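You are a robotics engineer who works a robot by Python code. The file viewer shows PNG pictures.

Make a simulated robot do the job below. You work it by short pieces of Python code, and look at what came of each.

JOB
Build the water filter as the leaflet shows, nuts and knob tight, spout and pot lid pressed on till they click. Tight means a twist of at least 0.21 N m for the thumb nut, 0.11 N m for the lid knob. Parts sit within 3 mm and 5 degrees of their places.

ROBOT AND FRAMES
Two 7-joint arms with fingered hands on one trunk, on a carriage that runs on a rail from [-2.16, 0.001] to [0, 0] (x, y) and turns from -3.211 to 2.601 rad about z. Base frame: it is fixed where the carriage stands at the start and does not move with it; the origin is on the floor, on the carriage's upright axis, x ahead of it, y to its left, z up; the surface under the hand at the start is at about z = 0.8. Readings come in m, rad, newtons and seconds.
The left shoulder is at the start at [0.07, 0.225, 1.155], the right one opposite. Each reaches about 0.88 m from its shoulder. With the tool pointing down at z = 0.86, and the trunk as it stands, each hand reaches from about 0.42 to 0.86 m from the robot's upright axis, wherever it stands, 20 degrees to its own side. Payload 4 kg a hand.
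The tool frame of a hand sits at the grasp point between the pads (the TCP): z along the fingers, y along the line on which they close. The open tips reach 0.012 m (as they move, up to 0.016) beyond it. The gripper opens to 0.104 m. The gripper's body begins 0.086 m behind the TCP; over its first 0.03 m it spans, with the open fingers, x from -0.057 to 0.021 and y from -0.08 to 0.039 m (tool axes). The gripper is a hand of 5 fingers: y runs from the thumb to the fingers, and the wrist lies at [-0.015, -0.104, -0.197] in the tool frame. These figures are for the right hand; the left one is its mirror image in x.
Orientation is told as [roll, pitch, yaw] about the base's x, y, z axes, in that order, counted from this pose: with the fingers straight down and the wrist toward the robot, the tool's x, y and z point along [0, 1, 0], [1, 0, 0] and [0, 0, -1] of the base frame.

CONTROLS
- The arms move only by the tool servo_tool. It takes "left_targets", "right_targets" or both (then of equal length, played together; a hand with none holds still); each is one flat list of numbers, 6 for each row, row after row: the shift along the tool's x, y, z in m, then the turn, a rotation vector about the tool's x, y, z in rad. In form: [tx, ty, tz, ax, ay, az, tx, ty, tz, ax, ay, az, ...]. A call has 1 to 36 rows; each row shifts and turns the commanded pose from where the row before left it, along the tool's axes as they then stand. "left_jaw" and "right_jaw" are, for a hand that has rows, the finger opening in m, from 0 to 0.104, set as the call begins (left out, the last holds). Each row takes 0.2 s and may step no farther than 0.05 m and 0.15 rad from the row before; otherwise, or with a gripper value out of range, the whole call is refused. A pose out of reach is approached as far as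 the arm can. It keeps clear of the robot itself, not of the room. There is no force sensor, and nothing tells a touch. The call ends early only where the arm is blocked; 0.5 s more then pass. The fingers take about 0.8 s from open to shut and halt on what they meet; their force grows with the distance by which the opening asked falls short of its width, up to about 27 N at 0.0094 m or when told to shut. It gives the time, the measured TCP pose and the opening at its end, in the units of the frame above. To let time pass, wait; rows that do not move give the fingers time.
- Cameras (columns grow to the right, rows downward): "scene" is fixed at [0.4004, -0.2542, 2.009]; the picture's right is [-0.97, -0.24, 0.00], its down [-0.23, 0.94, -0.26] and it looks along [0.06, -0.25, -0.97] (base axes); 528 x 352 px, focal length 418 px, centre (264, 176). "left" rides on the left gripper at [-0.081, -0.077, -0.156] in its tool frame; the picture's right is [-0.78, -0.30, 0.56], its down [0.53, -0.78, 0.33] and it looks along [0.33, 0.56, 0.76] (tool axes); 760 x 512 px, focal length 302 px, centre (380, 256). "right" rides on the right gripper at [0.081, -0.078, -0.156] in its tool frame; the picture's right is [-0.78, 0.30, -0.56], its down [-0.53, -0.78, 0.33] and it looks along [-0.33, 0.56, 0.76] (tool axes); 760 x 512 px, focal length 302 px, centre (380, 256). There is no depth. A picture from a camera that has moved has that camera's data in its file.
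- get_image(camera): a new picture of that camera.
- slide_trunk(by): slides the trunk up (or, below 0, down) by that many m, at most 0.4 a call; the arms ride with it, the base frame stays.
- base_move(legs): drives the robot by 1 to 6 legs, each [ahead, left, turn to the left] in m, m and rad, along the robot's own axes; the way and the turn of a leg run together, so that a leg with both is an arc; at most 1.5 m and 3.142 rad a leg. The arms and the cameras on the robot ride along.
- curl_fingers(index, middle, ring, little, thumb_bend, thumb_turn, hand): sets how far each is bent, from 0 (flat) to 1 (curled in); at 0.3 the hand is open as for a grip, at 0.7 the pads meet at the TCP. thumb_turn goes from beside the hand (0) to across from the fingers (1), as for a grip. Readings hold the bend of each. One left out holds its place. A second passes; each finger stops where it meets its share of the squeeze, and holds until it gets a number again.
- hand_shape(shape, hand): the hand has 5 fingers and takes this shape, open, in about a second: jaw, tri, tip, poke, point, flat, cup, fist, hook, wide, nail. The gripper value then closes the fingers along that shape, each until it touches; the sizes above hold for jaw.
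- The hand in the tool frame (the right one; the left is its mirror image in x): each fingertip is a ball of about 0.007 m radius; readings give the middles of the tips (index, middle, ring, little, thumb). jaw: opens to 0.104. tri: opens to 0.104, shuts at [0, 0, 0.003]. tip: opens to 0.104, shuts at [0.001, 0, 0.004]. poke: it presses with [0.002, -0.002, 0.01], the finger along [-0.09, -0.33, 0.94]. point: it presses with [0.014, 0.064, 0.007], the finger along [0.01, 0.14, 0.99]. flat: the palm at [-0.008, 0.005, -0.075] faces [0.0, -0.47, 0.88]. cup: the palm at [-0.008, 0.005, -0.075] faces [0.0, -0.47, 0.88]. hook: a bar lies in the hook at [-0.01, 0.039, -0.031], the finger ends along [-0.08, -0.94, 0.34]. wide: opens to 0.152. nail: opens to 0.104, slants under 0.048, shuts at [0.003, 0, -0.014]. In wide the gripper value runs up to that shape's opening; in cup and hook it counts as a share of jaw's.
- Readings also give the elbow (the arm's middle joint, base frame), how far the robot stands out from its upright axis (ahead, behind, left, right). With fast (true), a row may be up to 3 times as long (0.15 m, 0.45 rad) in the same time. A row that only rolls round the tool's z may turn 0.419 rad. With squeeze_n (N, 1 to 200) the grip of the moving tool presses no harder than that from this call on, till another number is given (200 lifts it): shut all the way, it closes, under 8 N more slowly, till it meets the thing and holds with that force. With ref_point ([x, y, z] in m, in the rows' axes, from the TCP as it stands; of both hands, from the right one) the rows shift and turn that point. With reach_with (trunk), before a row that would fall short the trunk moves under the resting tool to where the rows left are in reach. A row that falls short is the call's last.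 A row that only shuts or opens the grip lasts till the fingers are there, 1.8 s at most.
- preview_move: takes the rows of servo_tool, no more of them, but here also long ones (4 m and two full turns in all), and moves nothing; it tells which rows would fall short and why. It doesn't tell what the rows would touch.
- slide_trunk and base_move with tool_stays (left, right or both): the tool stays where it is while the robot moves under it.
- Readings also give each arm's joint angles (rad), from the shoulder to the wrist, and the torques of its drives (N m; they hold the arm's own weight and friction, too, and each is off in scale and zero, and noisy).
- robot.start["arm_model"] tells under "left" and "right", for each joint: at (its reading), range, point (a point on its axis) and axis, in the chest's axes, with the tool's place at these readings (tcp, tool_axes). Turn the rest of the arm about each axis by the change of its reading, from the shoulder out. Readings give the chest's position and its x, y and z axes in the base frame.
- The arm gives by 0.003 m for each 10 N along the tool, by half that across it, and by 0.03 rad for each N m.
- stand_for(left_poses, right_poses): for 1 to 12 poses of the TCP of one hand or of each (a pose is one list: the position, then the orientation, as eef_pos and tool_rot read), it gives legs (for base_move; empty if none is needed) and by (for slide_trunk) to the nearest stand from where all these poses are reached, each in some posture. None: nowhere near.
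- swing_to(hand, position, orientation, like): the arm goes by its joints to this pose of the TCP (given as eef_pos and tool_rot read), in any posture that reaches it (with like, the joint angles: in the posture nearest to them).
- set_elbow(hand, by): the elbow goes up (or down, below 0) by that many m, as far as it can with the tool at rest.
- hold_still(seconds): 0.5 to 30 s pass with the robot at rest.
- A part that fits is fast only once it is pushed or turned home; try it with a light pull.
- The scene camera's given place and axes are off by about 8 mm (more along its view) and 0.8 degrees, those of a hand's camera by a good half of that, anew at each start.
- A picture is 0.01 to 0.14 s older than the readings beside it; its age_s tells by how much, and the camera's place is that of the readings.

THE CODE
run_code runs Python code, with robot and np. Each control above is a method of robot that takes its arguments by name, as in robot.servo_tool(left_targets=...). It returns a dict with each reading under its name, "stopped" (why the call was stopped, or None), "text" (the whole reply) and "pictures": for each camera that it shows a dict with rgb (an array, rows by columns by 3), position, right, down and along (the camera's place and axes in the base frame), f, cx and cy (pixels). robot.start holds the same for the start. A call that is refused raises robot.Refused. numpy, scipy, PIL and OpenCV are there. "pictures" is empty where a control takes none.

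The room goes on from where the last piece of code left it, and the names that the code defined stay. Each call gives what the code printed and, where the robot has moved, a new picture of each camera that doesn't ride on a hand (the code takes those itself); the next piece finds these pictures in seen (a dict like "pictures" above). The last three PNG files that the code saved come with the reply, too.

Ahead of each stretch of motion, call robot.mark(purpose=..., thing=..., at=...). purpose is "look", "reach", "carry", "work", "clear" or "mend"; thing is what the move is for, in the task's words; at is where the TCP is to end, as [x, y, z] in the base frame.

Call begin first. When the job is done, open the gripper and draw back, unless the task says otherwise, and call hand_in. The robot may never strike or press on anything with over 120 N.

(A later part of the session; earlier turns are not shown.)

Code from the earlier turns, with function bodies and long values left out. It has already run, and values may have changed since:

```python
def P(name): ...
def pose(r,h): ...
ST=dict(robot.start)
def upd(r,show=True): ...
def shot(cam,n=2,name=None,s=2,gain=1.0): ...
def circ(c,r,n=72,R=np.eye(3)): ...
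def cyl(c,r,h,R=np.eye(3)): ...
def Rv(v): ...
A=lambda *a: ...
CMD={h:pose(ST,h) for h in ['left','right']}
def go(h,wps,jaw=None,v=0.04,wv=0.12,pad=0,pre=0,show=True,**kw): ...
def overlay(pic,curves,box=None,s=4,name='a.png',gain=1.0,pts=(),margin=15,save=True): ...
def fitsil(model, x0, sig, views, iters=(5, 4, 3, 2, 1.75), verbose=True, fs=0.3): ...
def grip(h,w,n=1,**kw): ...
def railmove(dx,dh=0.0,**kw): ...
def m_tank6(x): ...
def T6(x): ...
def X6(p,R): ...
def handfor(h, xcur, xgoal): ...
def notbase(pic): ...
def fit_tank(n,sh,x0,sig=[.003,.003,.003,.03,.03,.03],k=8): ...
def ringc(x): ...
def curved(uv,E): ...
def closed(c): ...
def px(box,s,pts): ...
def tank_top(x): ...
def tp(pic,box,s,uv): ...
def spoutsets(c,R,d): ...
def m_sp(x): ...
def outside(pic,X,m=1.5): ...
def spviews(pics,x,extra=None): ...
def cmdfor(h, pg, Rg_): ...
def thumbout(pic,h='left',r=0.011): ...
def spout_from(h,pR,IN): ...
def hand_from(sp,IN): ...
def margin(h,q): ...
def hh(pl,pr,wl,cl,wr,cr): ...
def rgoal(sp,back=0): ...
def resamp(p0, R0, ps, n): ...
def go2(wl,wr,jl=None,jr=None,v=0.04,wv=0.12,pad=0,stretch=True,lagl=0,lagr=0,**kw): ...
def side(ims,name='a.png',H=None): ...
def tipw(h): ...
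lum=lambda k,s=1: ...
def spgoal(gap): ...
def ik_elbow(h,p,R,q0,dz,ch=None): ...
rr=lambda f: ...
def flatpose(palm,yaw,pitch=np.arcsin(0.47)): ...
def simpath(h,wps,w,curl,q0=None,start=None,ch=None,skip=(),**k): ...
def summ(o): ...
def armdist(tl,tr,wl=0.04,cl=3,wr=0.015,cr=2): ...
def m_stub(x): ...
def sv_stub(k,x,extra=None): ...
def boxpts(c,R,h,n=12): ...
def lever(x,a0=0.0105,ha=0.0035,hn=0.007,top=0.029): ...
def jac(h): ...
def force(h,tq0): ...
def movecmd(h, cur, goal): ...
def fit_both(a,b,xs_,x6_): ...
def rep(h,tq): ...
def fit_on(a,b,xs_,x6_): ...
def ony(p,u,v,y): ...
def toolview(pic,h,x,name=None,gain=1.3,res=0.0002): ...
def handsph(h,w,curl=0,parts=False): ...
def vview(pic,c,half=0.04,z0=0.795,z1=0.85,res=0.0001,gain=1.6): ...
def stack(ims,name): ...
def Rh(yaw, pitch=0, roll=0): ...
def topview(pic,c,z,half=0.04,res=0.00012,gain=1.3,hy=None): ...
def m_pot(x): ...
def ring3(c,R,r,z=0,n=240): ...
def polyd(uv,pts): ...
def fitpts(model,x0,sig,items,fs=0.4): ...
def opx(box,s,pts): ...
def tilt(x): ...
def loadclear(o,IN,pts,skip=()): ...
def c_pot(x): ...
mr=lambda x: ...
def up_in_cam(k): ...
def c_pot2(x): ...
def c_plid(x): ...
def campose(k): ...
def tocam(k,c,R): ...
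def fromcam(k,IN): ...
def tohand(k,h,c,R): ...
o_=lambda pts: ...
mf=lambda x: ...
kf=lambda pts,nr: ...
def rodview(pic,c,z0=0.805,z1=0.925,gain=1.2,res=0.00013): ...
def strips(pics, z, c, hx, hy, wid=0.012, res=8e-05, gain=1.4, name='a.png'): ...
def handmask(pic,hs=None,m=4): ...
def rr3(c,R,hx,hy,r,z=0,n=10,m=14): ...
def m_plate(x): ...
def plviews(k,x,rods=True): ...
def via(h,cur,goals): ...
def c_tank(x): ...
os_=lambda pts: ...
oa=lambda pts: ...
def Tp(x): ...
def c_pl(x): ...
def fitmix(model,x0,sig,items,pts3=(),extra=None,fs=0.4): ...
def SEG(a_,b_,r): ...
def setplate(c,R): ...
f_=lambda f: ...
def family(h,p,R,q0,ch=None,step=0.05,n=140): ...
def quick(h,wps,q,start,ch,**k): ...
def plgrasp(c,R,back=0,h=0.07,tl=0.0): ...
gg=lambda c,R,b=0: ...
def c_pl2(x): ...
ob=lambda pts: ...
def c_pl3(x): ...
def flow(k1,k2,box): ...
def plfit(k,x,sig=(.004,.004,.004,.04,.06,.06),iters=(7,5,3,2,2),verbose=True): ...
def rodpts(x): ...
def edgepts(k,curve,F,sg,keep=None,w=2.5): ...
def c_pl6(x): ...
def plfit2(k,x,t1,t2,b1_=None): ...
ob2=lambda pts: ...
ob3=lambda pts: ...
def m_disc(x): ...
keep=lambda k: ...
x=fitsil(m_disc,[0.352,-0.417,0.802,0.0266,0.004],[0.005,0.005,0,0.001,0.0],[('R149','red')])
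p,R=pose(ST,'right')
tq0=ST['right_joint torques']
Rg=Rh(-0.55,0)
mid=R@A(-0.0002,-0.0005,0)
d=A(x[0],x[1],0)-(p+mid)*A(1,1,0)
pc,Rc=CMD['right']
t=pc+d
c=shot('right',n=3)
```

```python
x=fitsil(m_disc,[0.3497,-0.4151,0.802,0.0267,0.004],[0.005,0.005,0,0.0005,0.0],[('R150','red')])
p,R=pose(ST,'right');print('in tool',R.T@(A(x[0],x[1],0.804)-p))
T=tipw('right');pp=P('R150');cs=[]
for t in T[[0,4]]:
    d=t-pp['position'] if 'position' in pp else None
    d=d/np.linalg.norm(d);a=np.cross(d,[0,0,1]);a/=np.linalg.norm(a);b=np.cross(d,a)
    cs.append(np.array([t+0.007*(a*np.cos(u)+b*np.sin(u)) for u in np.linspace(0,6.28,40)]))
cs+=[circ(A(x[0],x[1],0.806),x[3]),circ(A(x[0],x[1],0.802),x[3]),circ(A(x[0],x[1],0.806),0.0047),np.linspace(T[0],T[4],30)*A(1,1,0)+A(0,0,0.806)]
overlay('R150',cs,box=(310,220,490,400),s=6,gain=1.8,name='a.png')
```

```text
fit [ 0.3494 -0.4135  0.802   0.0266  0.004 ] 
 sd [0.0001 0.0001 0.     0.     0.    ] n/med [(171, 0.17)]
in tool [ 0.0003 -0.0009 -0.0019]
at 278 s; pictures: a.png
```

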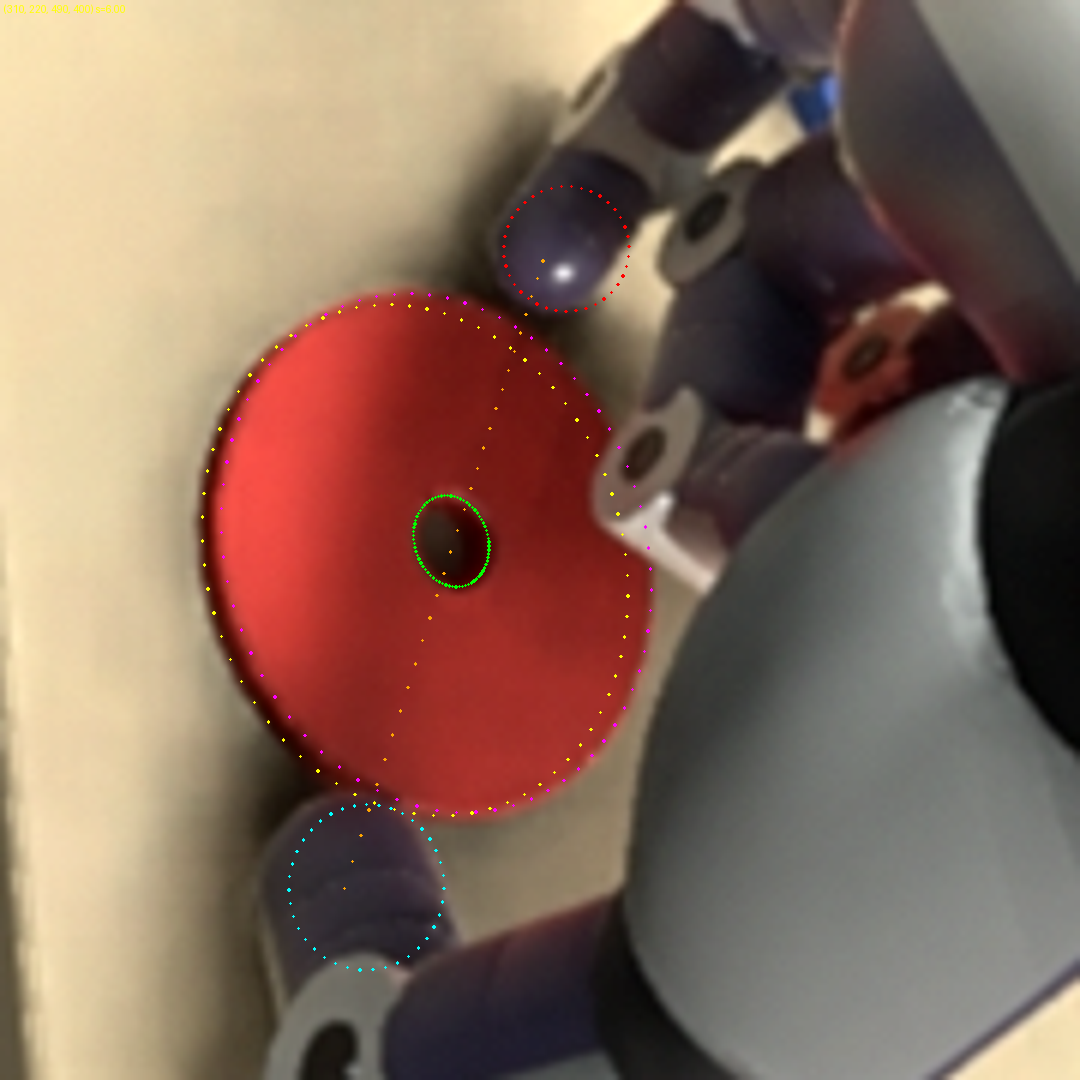

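```python
grip('right',0.0,squeeze_n=5)
rep('right',tq0)
c1=shot('right',n=2)
i1=overlay(c1,[],box=(310,220,490,400),s=5,gain=1.8,save=False)
side([i1],'a.png',900)
```

```text
right t 278.3 pos [ 0.3509 -0.4145  0.7989] err mm [0.6 0.4 0.4] rot err [ 0.003  0.003 -0.002] w 0.0468 
  q [-0.07, 1.089, -0.243, 2.314, 0.431, -1.393, 1.134] el [-0.0272, -0.5273, 0.9732] chest z 1.1352 
  tq [5.55, 10.42, 4.97, 4.59, -0.68, 0.54, 0.07]
  tips [[0.001, 0.0311, -0.0128], [-0.0088, -0.0047, -0.0476], [-0.025, -0.0064, -0.055], [-0.0369, -0.0093, -0.0609], [0.0018, -0.0306, -0.0143]] [0.6, 0.93, 0.95, 0.96, 0.4, 1.0]
pos [ 0.3509 -0.4145  0.7989] err [0.6 0.4 0.4] rot [ 0.003  0.003 -0.002] F [ 1.5 -0.7 -0.7] w 0.0468
pic R151
at 278 s; pictures: scene, a.png
```

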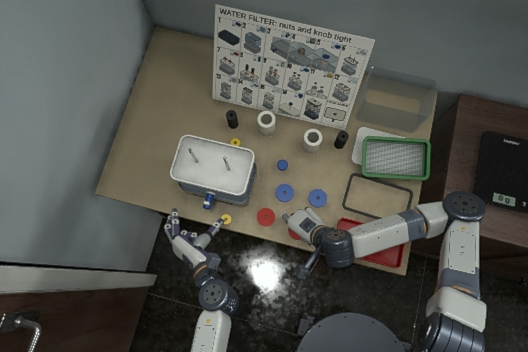

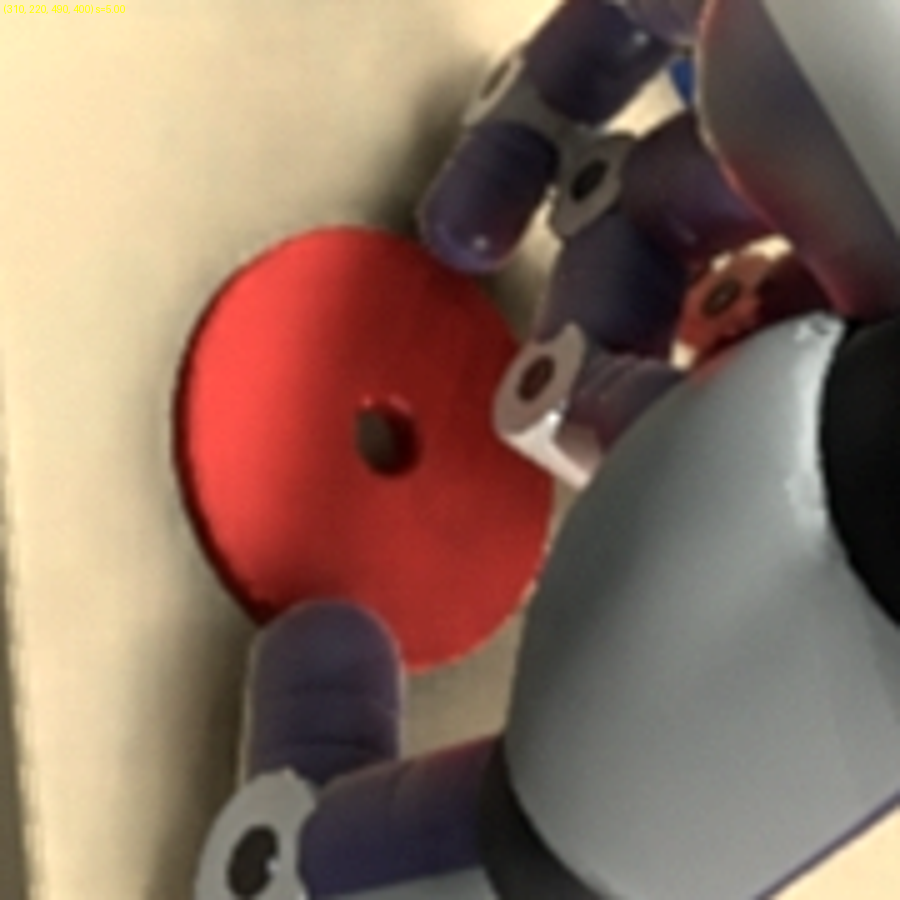

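```python
c2=shot('right',n=3)
r=robot.get_image(camera='right');print({k:r[k] for k in r if k in('time_s','right_gripper_width','right_fingertips')})
i2=overlay(c2,[],box=(310,220,490,400),s=5,gain=1.8,save=False)
side([i1,i2],'a.png',850)
print(flow('R150',c2,(340,280,400,335)))
```

```text
pic R152
{}
(array([ 1.33, -2.67]), 0.99)
at 278 s; pictures: a.png
```

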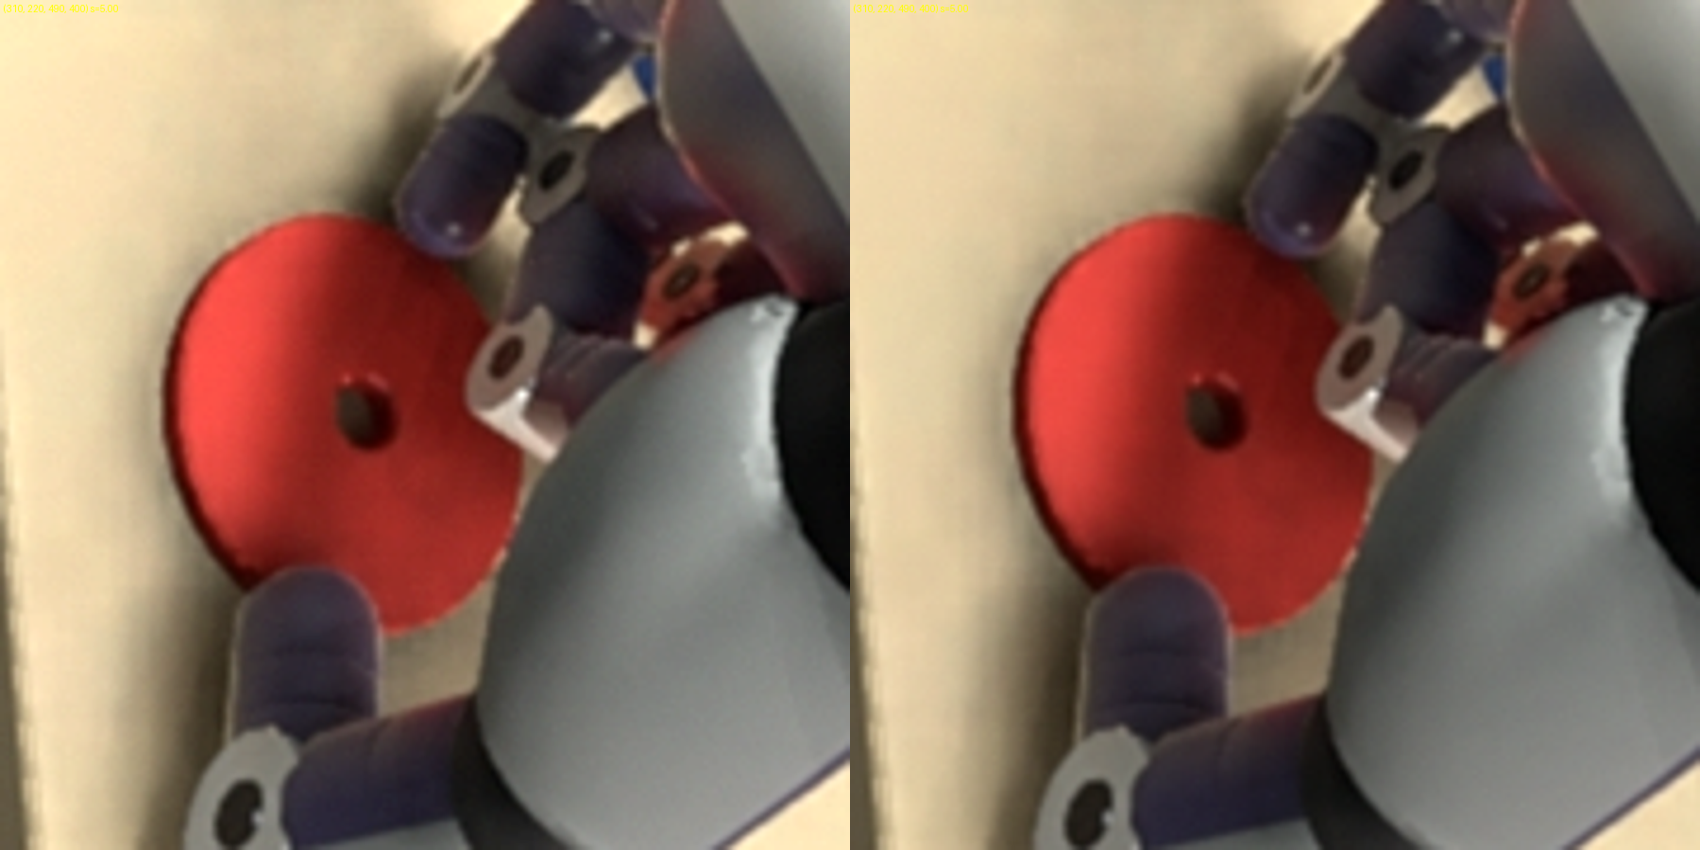

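```python
pc,Rc=CMD['right']
robot.mark(purpose='carry',thing='red washer',at=[0.652,-0.502,1.05])
go('right',[(pc+A(0,0,0.016),Rc,0.008)],pad=1)
print(ST['right_fingertips'])
c=shot('right',n=3)
print(flow(c2,c,(340,280,400,335)))
i3=overlay(c,[],box=(310,220,490,400),s=5,gain=1.8,save=False)
side([i2,i3],'a.png',850)
```

```text
right t 279.2 pos [ 0.3509 -0.4145  0.8147] err mm [0.6 0.4 0.2] rot err [ 0.002  0.001 -0.002] w 0.046 
  q [-0.051, 1.105, -0.22, 2.34, 0.471, -1.426, 1.133] el [-0.0232, -0.5321, 0.9804] chest z 1.1352 
  tq [5.49, 11.14, 5.01, 3.75, -0.54, 0.56, 0.0]
[[0.001, 0.0298, -0.0145], [-0.0079, -0.0042, -0.0544], [-0.025, -0.0071, -0.062], [-0.0361, -0.0074, -0.0676], [0.001, -0.031, -0.0137]]
pic R153
(array([-0.17, -0.5 ]), 0.79)
at 279 s; pictures: scene, a.png
```

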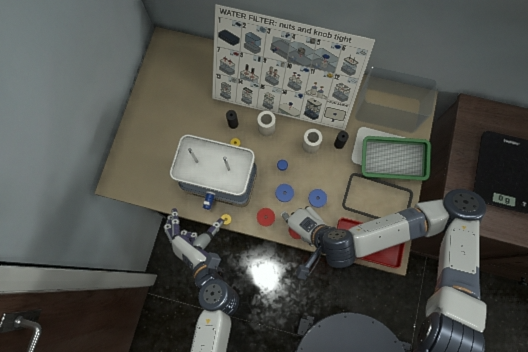

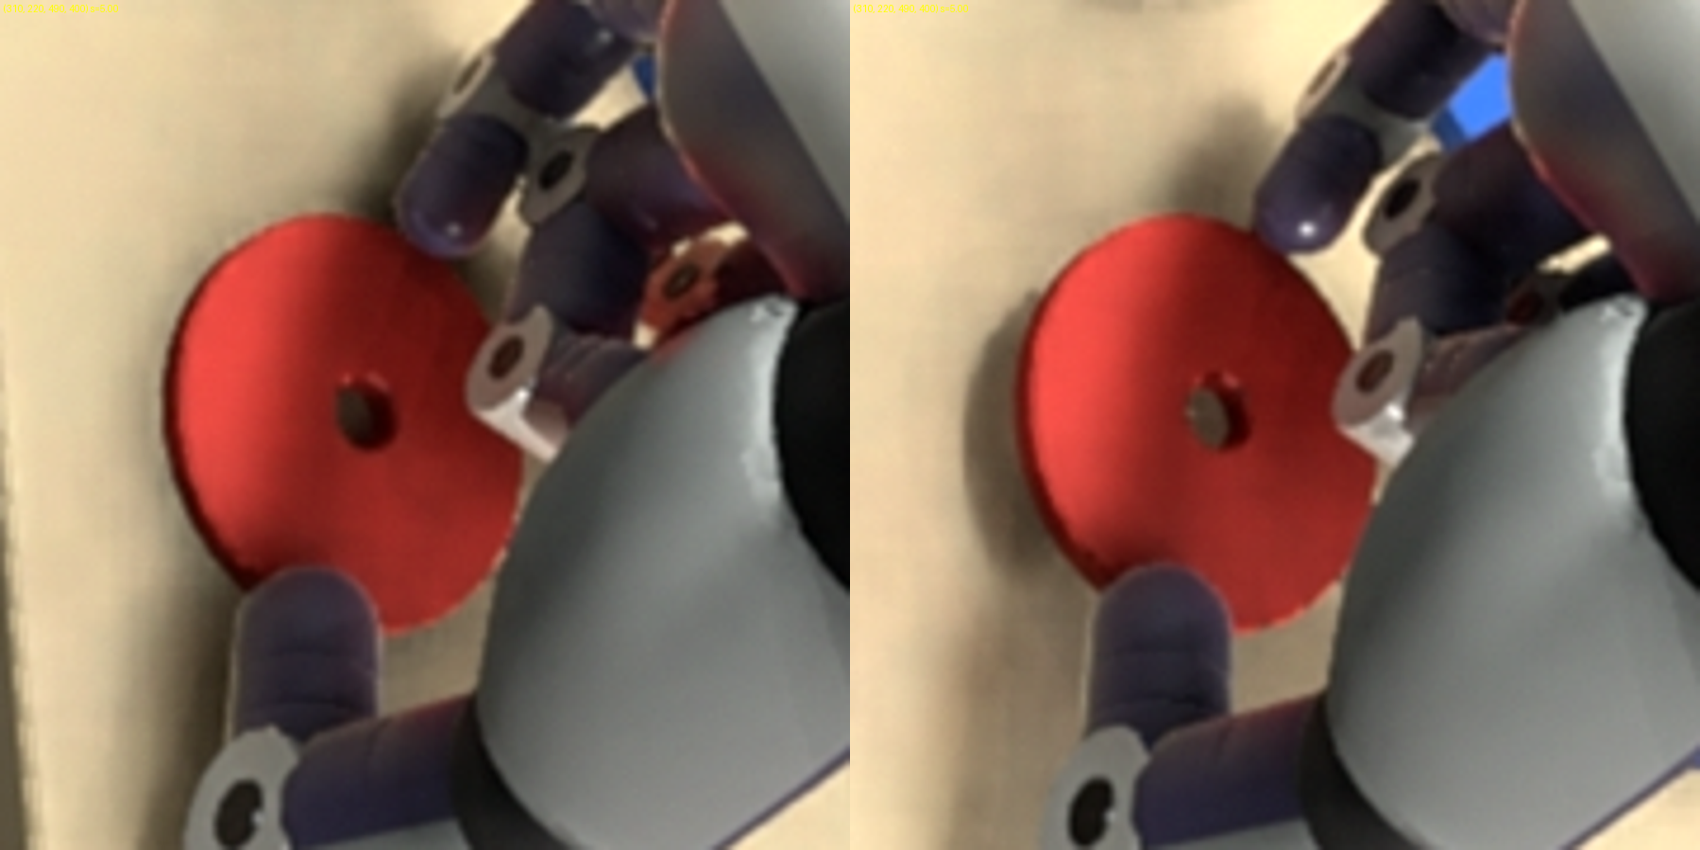

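```python
def m_disc5(r,t):
    def m(x):return cyl(A(*x[:3]),r,t,Rv(A(x[3],x[4],0)))
    return m
def discpose(x):return A(*x[:3]),Rv(A(x[3],x[4],0))
def inhand(k,ps,h='right'):
    p,R=pose(P(k)['st'],h);return R.T@(ps[0]-p),R.T@ps[1]
def disccurves(ps,r,t,rh=0.0047):
    c,R=ps;return [circ(c+R[:,2]*t/2,r,R=R),circ(c-R[:,2]*t/2,r,R=R),circ(c+R[:,2]*t/2,rh,R=R),circ(c-R[:,2]*t/2,rh,R=R)]
def kbox(*boxes):
    return lambda uv,nr:~np.any([(uv[:,0]>b[0])&(uv[:,0]<b[2])&(uv[:,1]>b[1])&(uv[:,1]<b[3]) for b in boxes],axis=0)
KW=kbox((391,225,440,276),(408,283,470,400),(350,336,394,400))
ims=[]
for k in ['R150','R152','R153']:
    p,R=pose(P(k)['st'],'right');c0=p+R@A(0.0005,-0.001,-0.004)
    x=fitsil(m_disc5(0.0267,0.004),[*c0,0,0],[0.003,0.003,0.004,0.15,0.15],[(k,'red',0,KW)])
    ih=inhand(k,discpose(x));print(k,'in hand',ih[0],ih[1][:,2].round(3))
    ims.append(overlay(k,disccurves(discpose(x),0.0267,0.004),box=(335,255,435,365),s=8,gain=1.8,save=False))
side(ims,'a.png')
```

```text
fit [ 0.3494 -0.4137  0.8039  0.0025 -0.0053] 
 sd [0.0001 0.0003 0.0004 0.0138 0.0135] n/med [(99, 0.08)]
R150 in hand [ 0.0002 -0.0008 -0.0018] [-0.004 -0.005 -1.   ]
fit [ 0.3508 -0.4145  0.805   0.0073  0.0013] 
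 sd [0.0001 0.0003 0.0004 0.0119 0.0127] n/med [(99, 0.09)]
R152 in hand [-0.0001 -0.0001 -0.0061] [-0.005  0.001 -1.   ]
fit [ 0.3506 -0.4128  0.8199  0.0315 -0.015 ] 
 sd [0.0001 0.0003 0.0004 0.0121 0.0127] n/med [(100, 0.13)]
R153 in hand [ 0.0012 -0.0012 -0.0052] [-0.034  0.002 -0.999]
at 279 s; pictures: a.png
```

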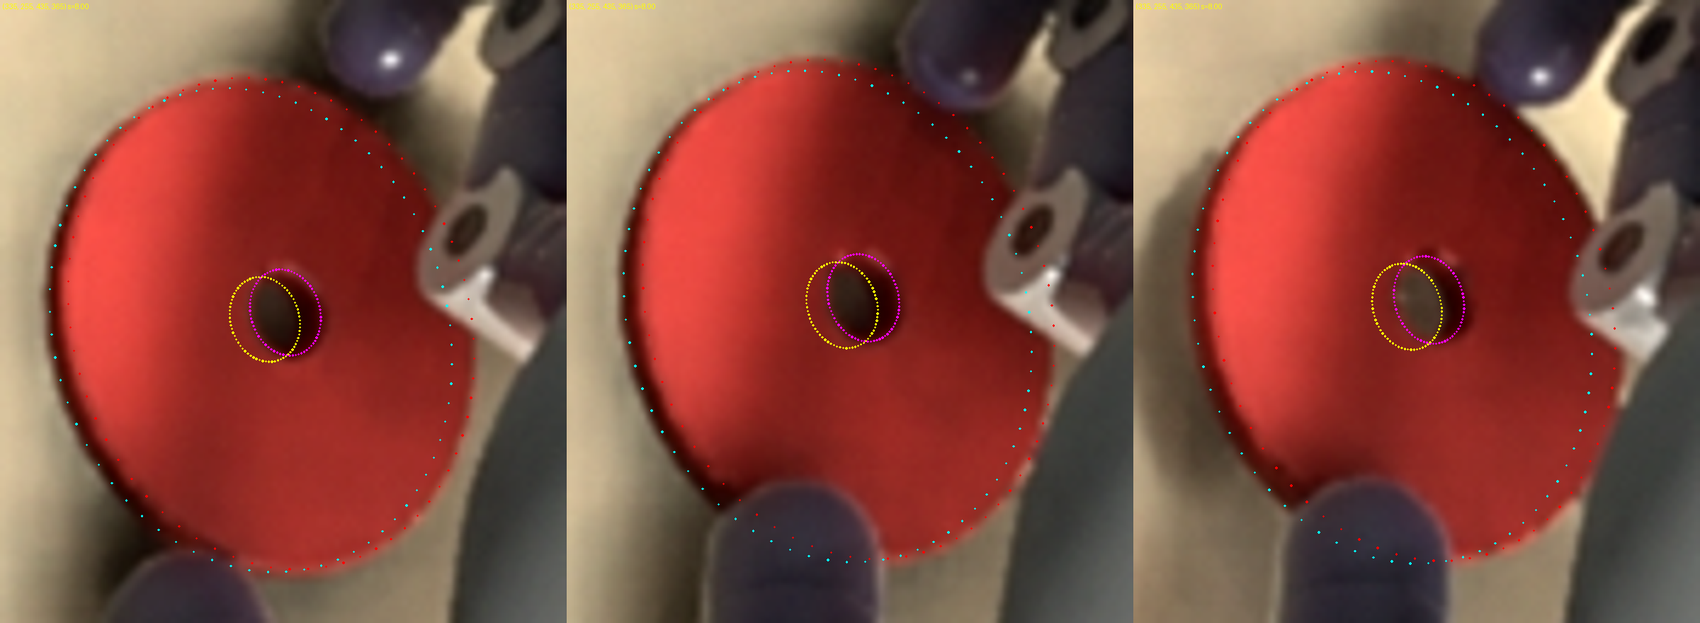

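```python
Rg=Rh(-0.55,0)
w1=[(A(0.362,-0.425,0.845),Rg,0.016),(A(0.405,-0.465,0.93),Rg,0.035)]
w2=[(A(0.44,-0.49,1.03),Rg,0.04),(A(0.49,-0.50,1.085),Rg),(A(0.62,-0.502,1.088),Rg),(A(0.651,-0.502,1.078),Rg,0.02)]
o=simpath('right',w1+w2,0.05,3);summ(o)
WPTS=cyl(A(0,0,0),0.027,0.005);print(loadclear(o,ih,WPTS,skip=('table',)))
go('right',w1)
print(ST['right_fingertips'])
c=shot('right',n=2)
def fitw(k,r=0.0267,t=0.004,kind='red',ih0=(0.001,-0.001,-0.005),keep=None):
    p,R=pose(P(k)['st'],'right');c0=p+R@A(*ih0)
    x=fitsil(m_disc5(r,t),[*c0,0,0],[0.003,0.003,0.004,0.2,0.2],[(k,kind,0,keep or KW)])
    ih=inhand(k,discpose(x));print(k,'in hand',ih[0],ih[1][:,2].round(3));return x
x=fitw(c)
side([ims[2],overlay(c,disccurves(discpose(x),0.0267,0.004),box=(335,255,435,365),s=8,gain=1.8,save=False)],'a.png')
```

```text
n 17 min clear (11, 'index', 'table') maxerr 0.0001 max dq 0.18 q4max 2.34 end q [ 1.48  0.61 -0.84  1.06  0.75 -1.56  0.55] el [ 0.27 -0.47  1.12] min el z 0.983
(18, 'rod2', 15)
right t 280.9 pos [ 0.4075 -0.4649  0.9296] err mm [ 2.5  0.1 -0.4] rot err [ 0.003  0.004 -0.001] w 0.046 
  q [0.4, 1.112, -0.201, 2.173, 0.789, -1.627, 0.913] el [0.0436, -0.5471, 0.9988] chest z 1.1352 
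  tq [8.89, 10.56, 5.43, 2.67, -0.6, 0.72, 0.06]
[[0.001, 0.0298, -0.0145], [-0.009, -0.0031, -0.0584], [-0.0251, -0.0058, -0.0634], [-0.0371, -0.0059, -0.0695], [0.001, -0.031, -0.0137]]
pic R154
fit [ 0.407  -0.4654  0.9353  0.0238  0.0092] 
 sd [0.0001 0.0003 0.0004 0.0114 0.0127] n/med [(99, 0.08)]
R154 in hand [-0.0007 -0.0001 -0.0057] [-0.015  0.015 -1.   ]
at 281 s; pictures: scene, a.png
```

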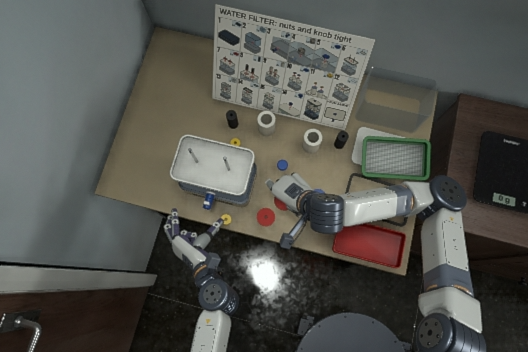

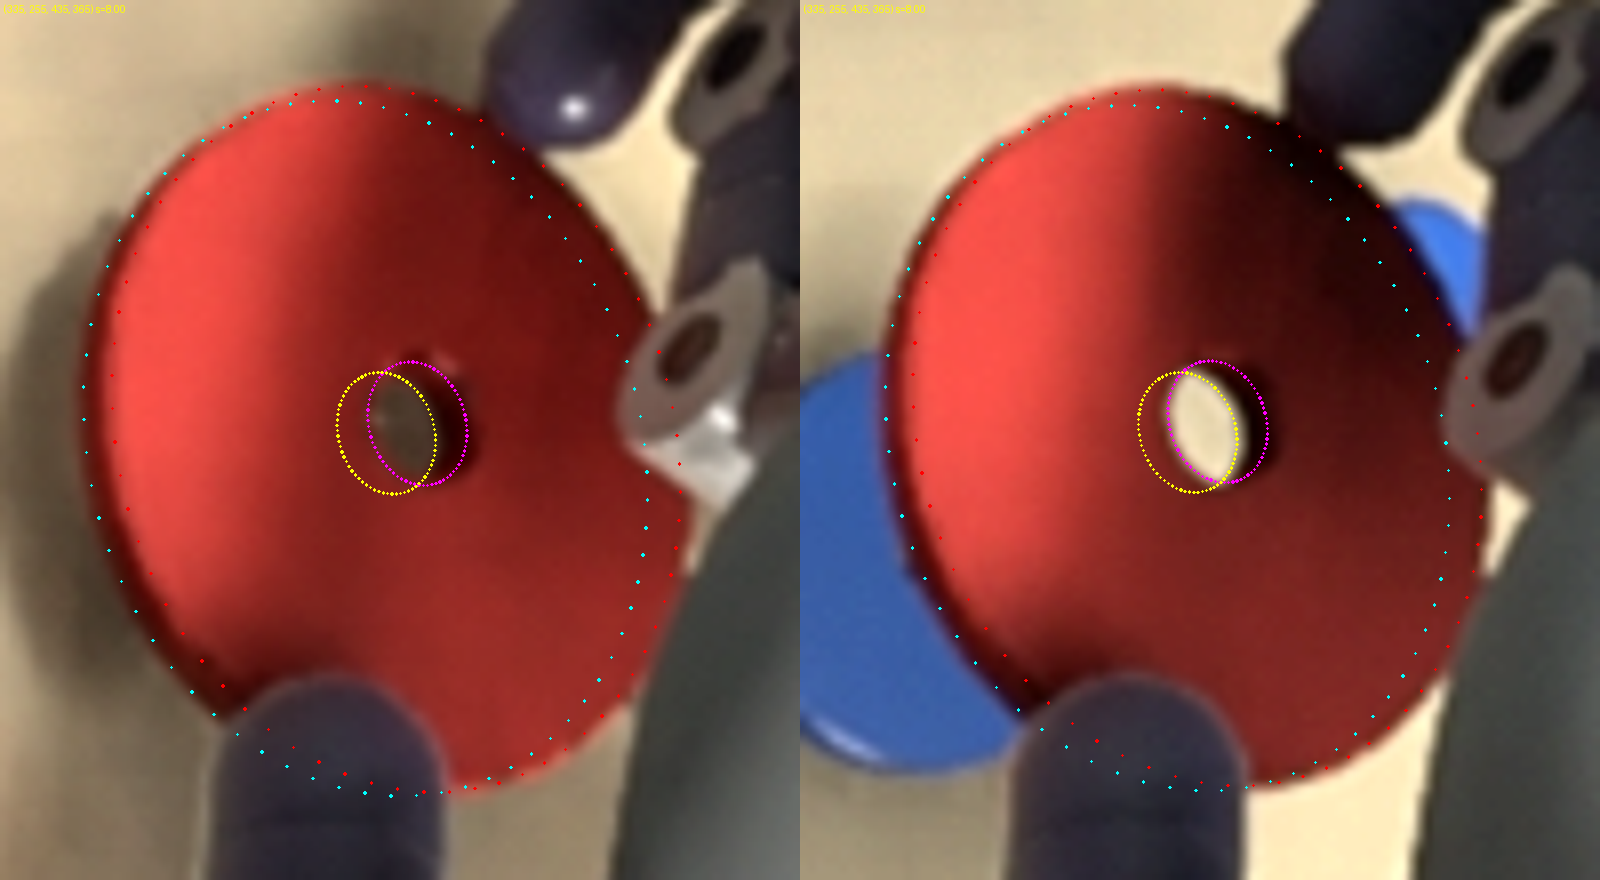

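```python
w2[-1]=(A(0.650,-0.502,1.076),Rg,0.02)
go('right',w2,pad=1)
kr=shot('right',n=3,name='c.png');kl=shot('left',n=3,name='b.png')
x=fitw(kr)
```

```text
right t 283.6 pos [ 0.6523 -0.5019  1.0748] err mm [ 2.3  0.1 -1.2] rot err [ 0.001  0.002 -0.   ] w 0.048 
  q [1.426, 0.562, -0.703, 1.042, 0.641, -1.595, 0.494] el [0.282, -0.4559, 1.1088] chest z 1.1348 
  tq [19.55, 2.26, 3.9, 4.62, -0.39, 0.89, 0.08]
pic R155
pic L156
fit [ 0.6497 -0.5006  1.0826  0.0105  0.026 ] 
 sd [0.0003 0.0006 0.0009 0.0133 0.0158] n/med [(96, 0.1)]
R155 in hand [-0.0003 -0.0029 -0.0078] [ 0.005  0.026 -1.   ]
at 284 s; pictures: scene, c.png, b.png
```

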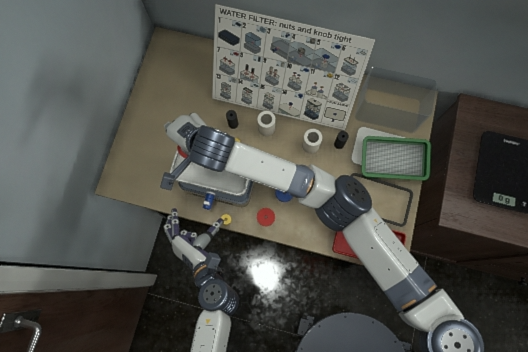

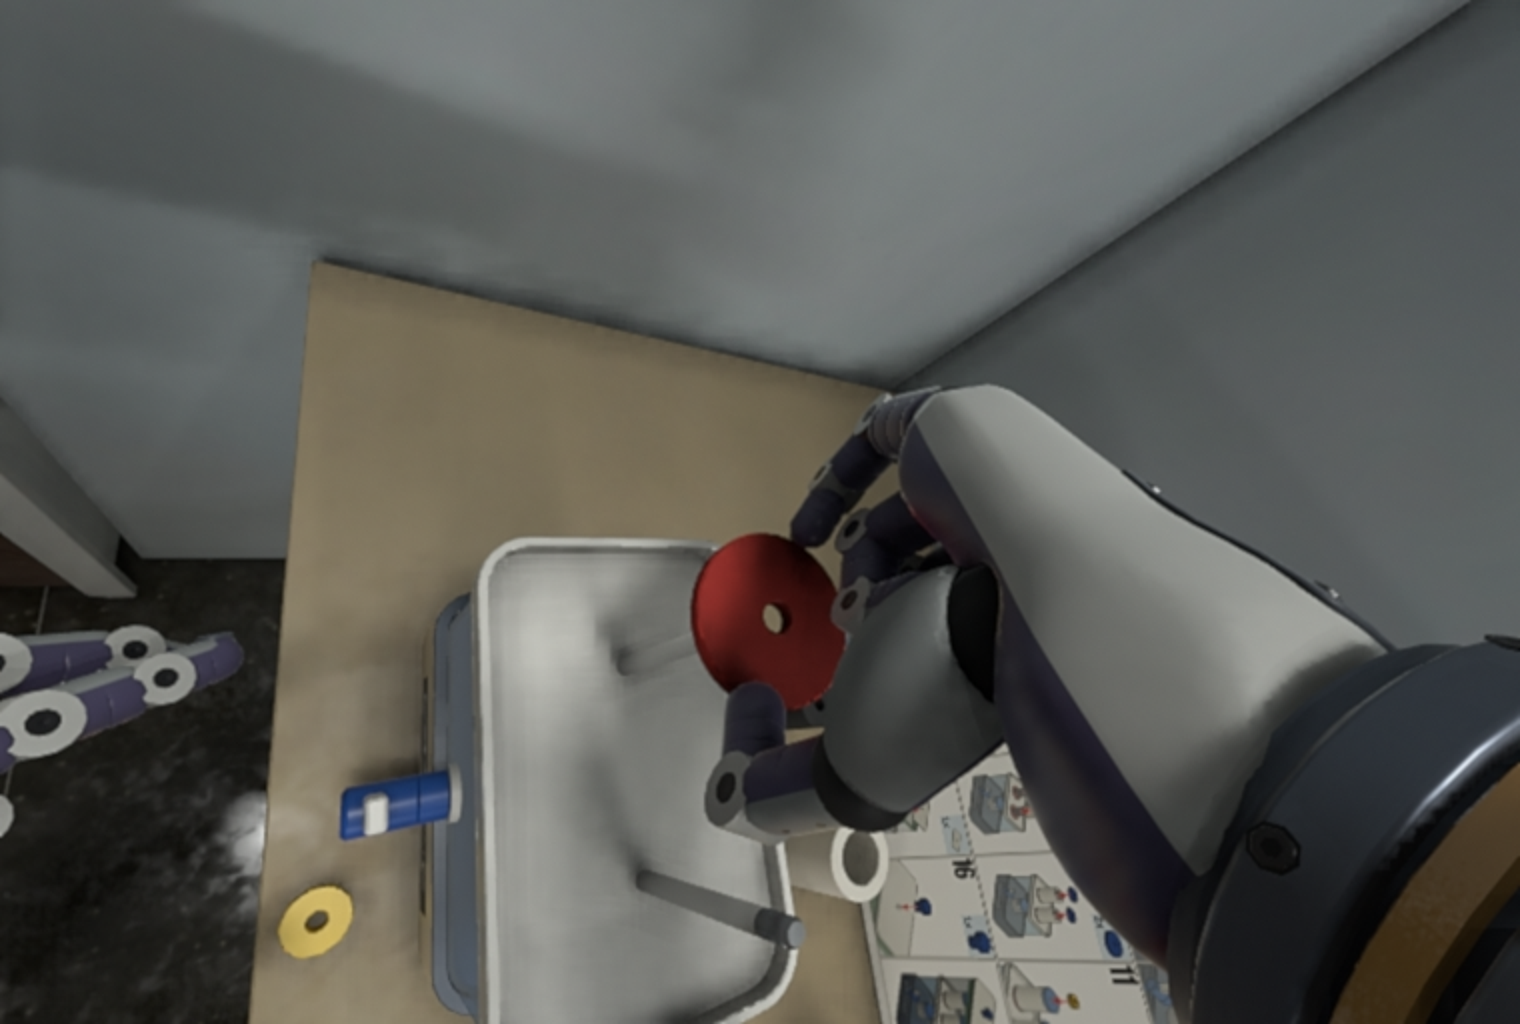

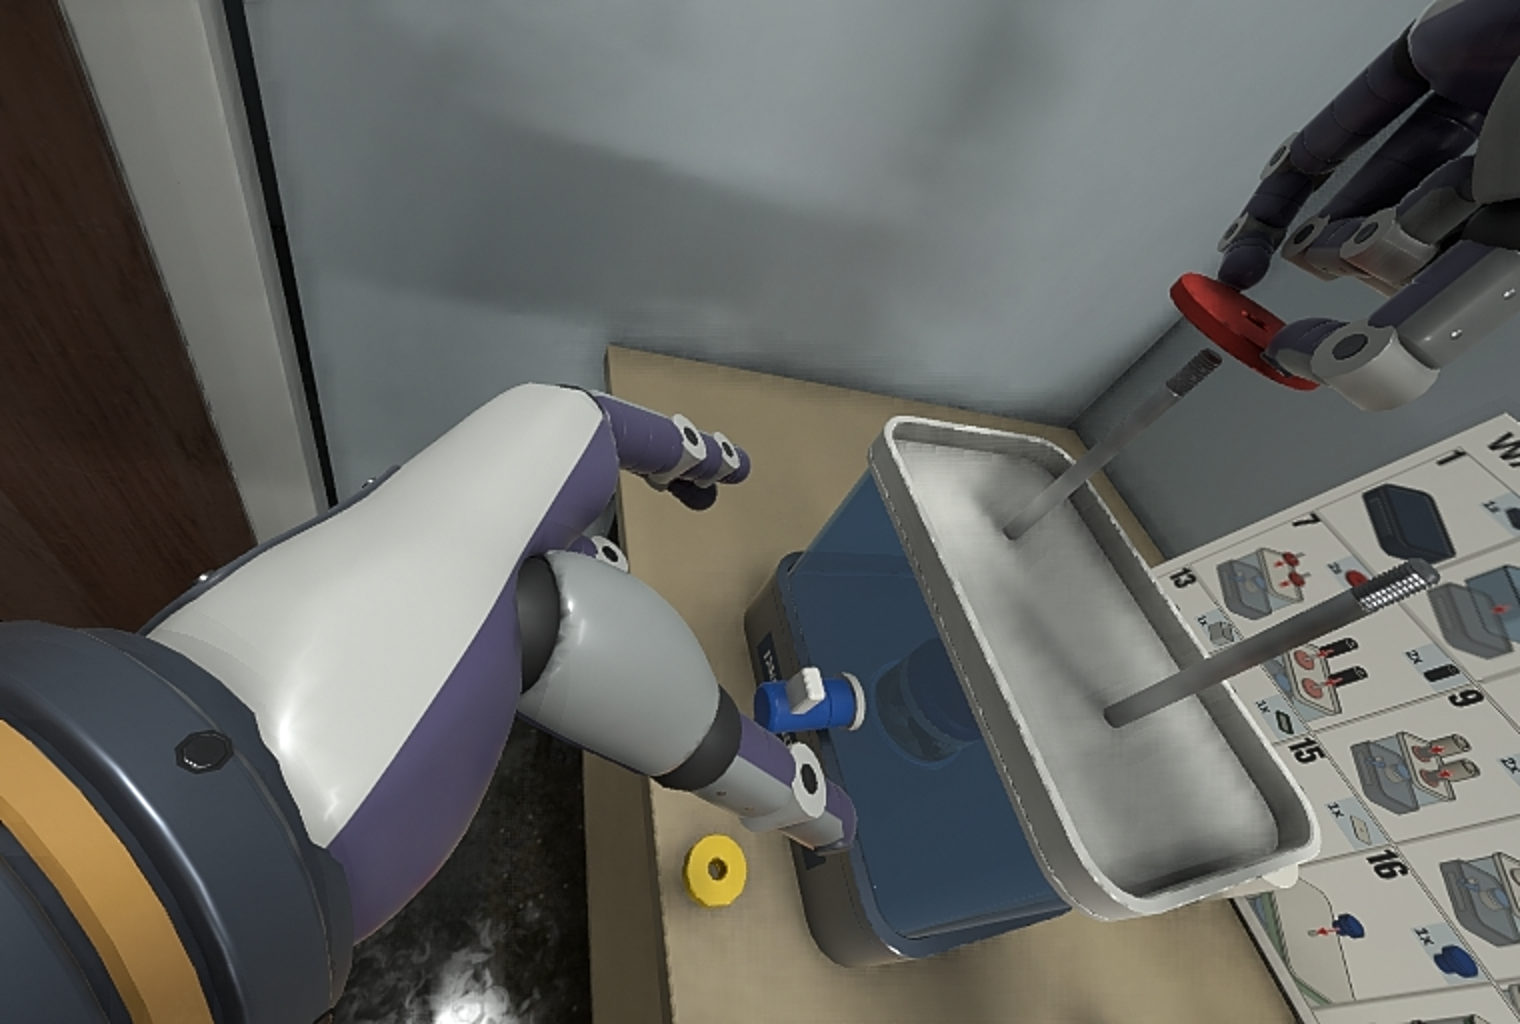

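```python
a=overlay('L156',[],box=(565,120,675,215),s=9,gain=1.6,save=False);b=overlay('L156',[],box=(650,260,740,330),s=11,gain=1.6,save=False)
side([a,b],'a.png',800)
overlay('R155',[],box=(225,255,435,512),s=4,gain=1.4,name='b.png')
```

```text
at 284 s; pictures: a.png, b.png
```

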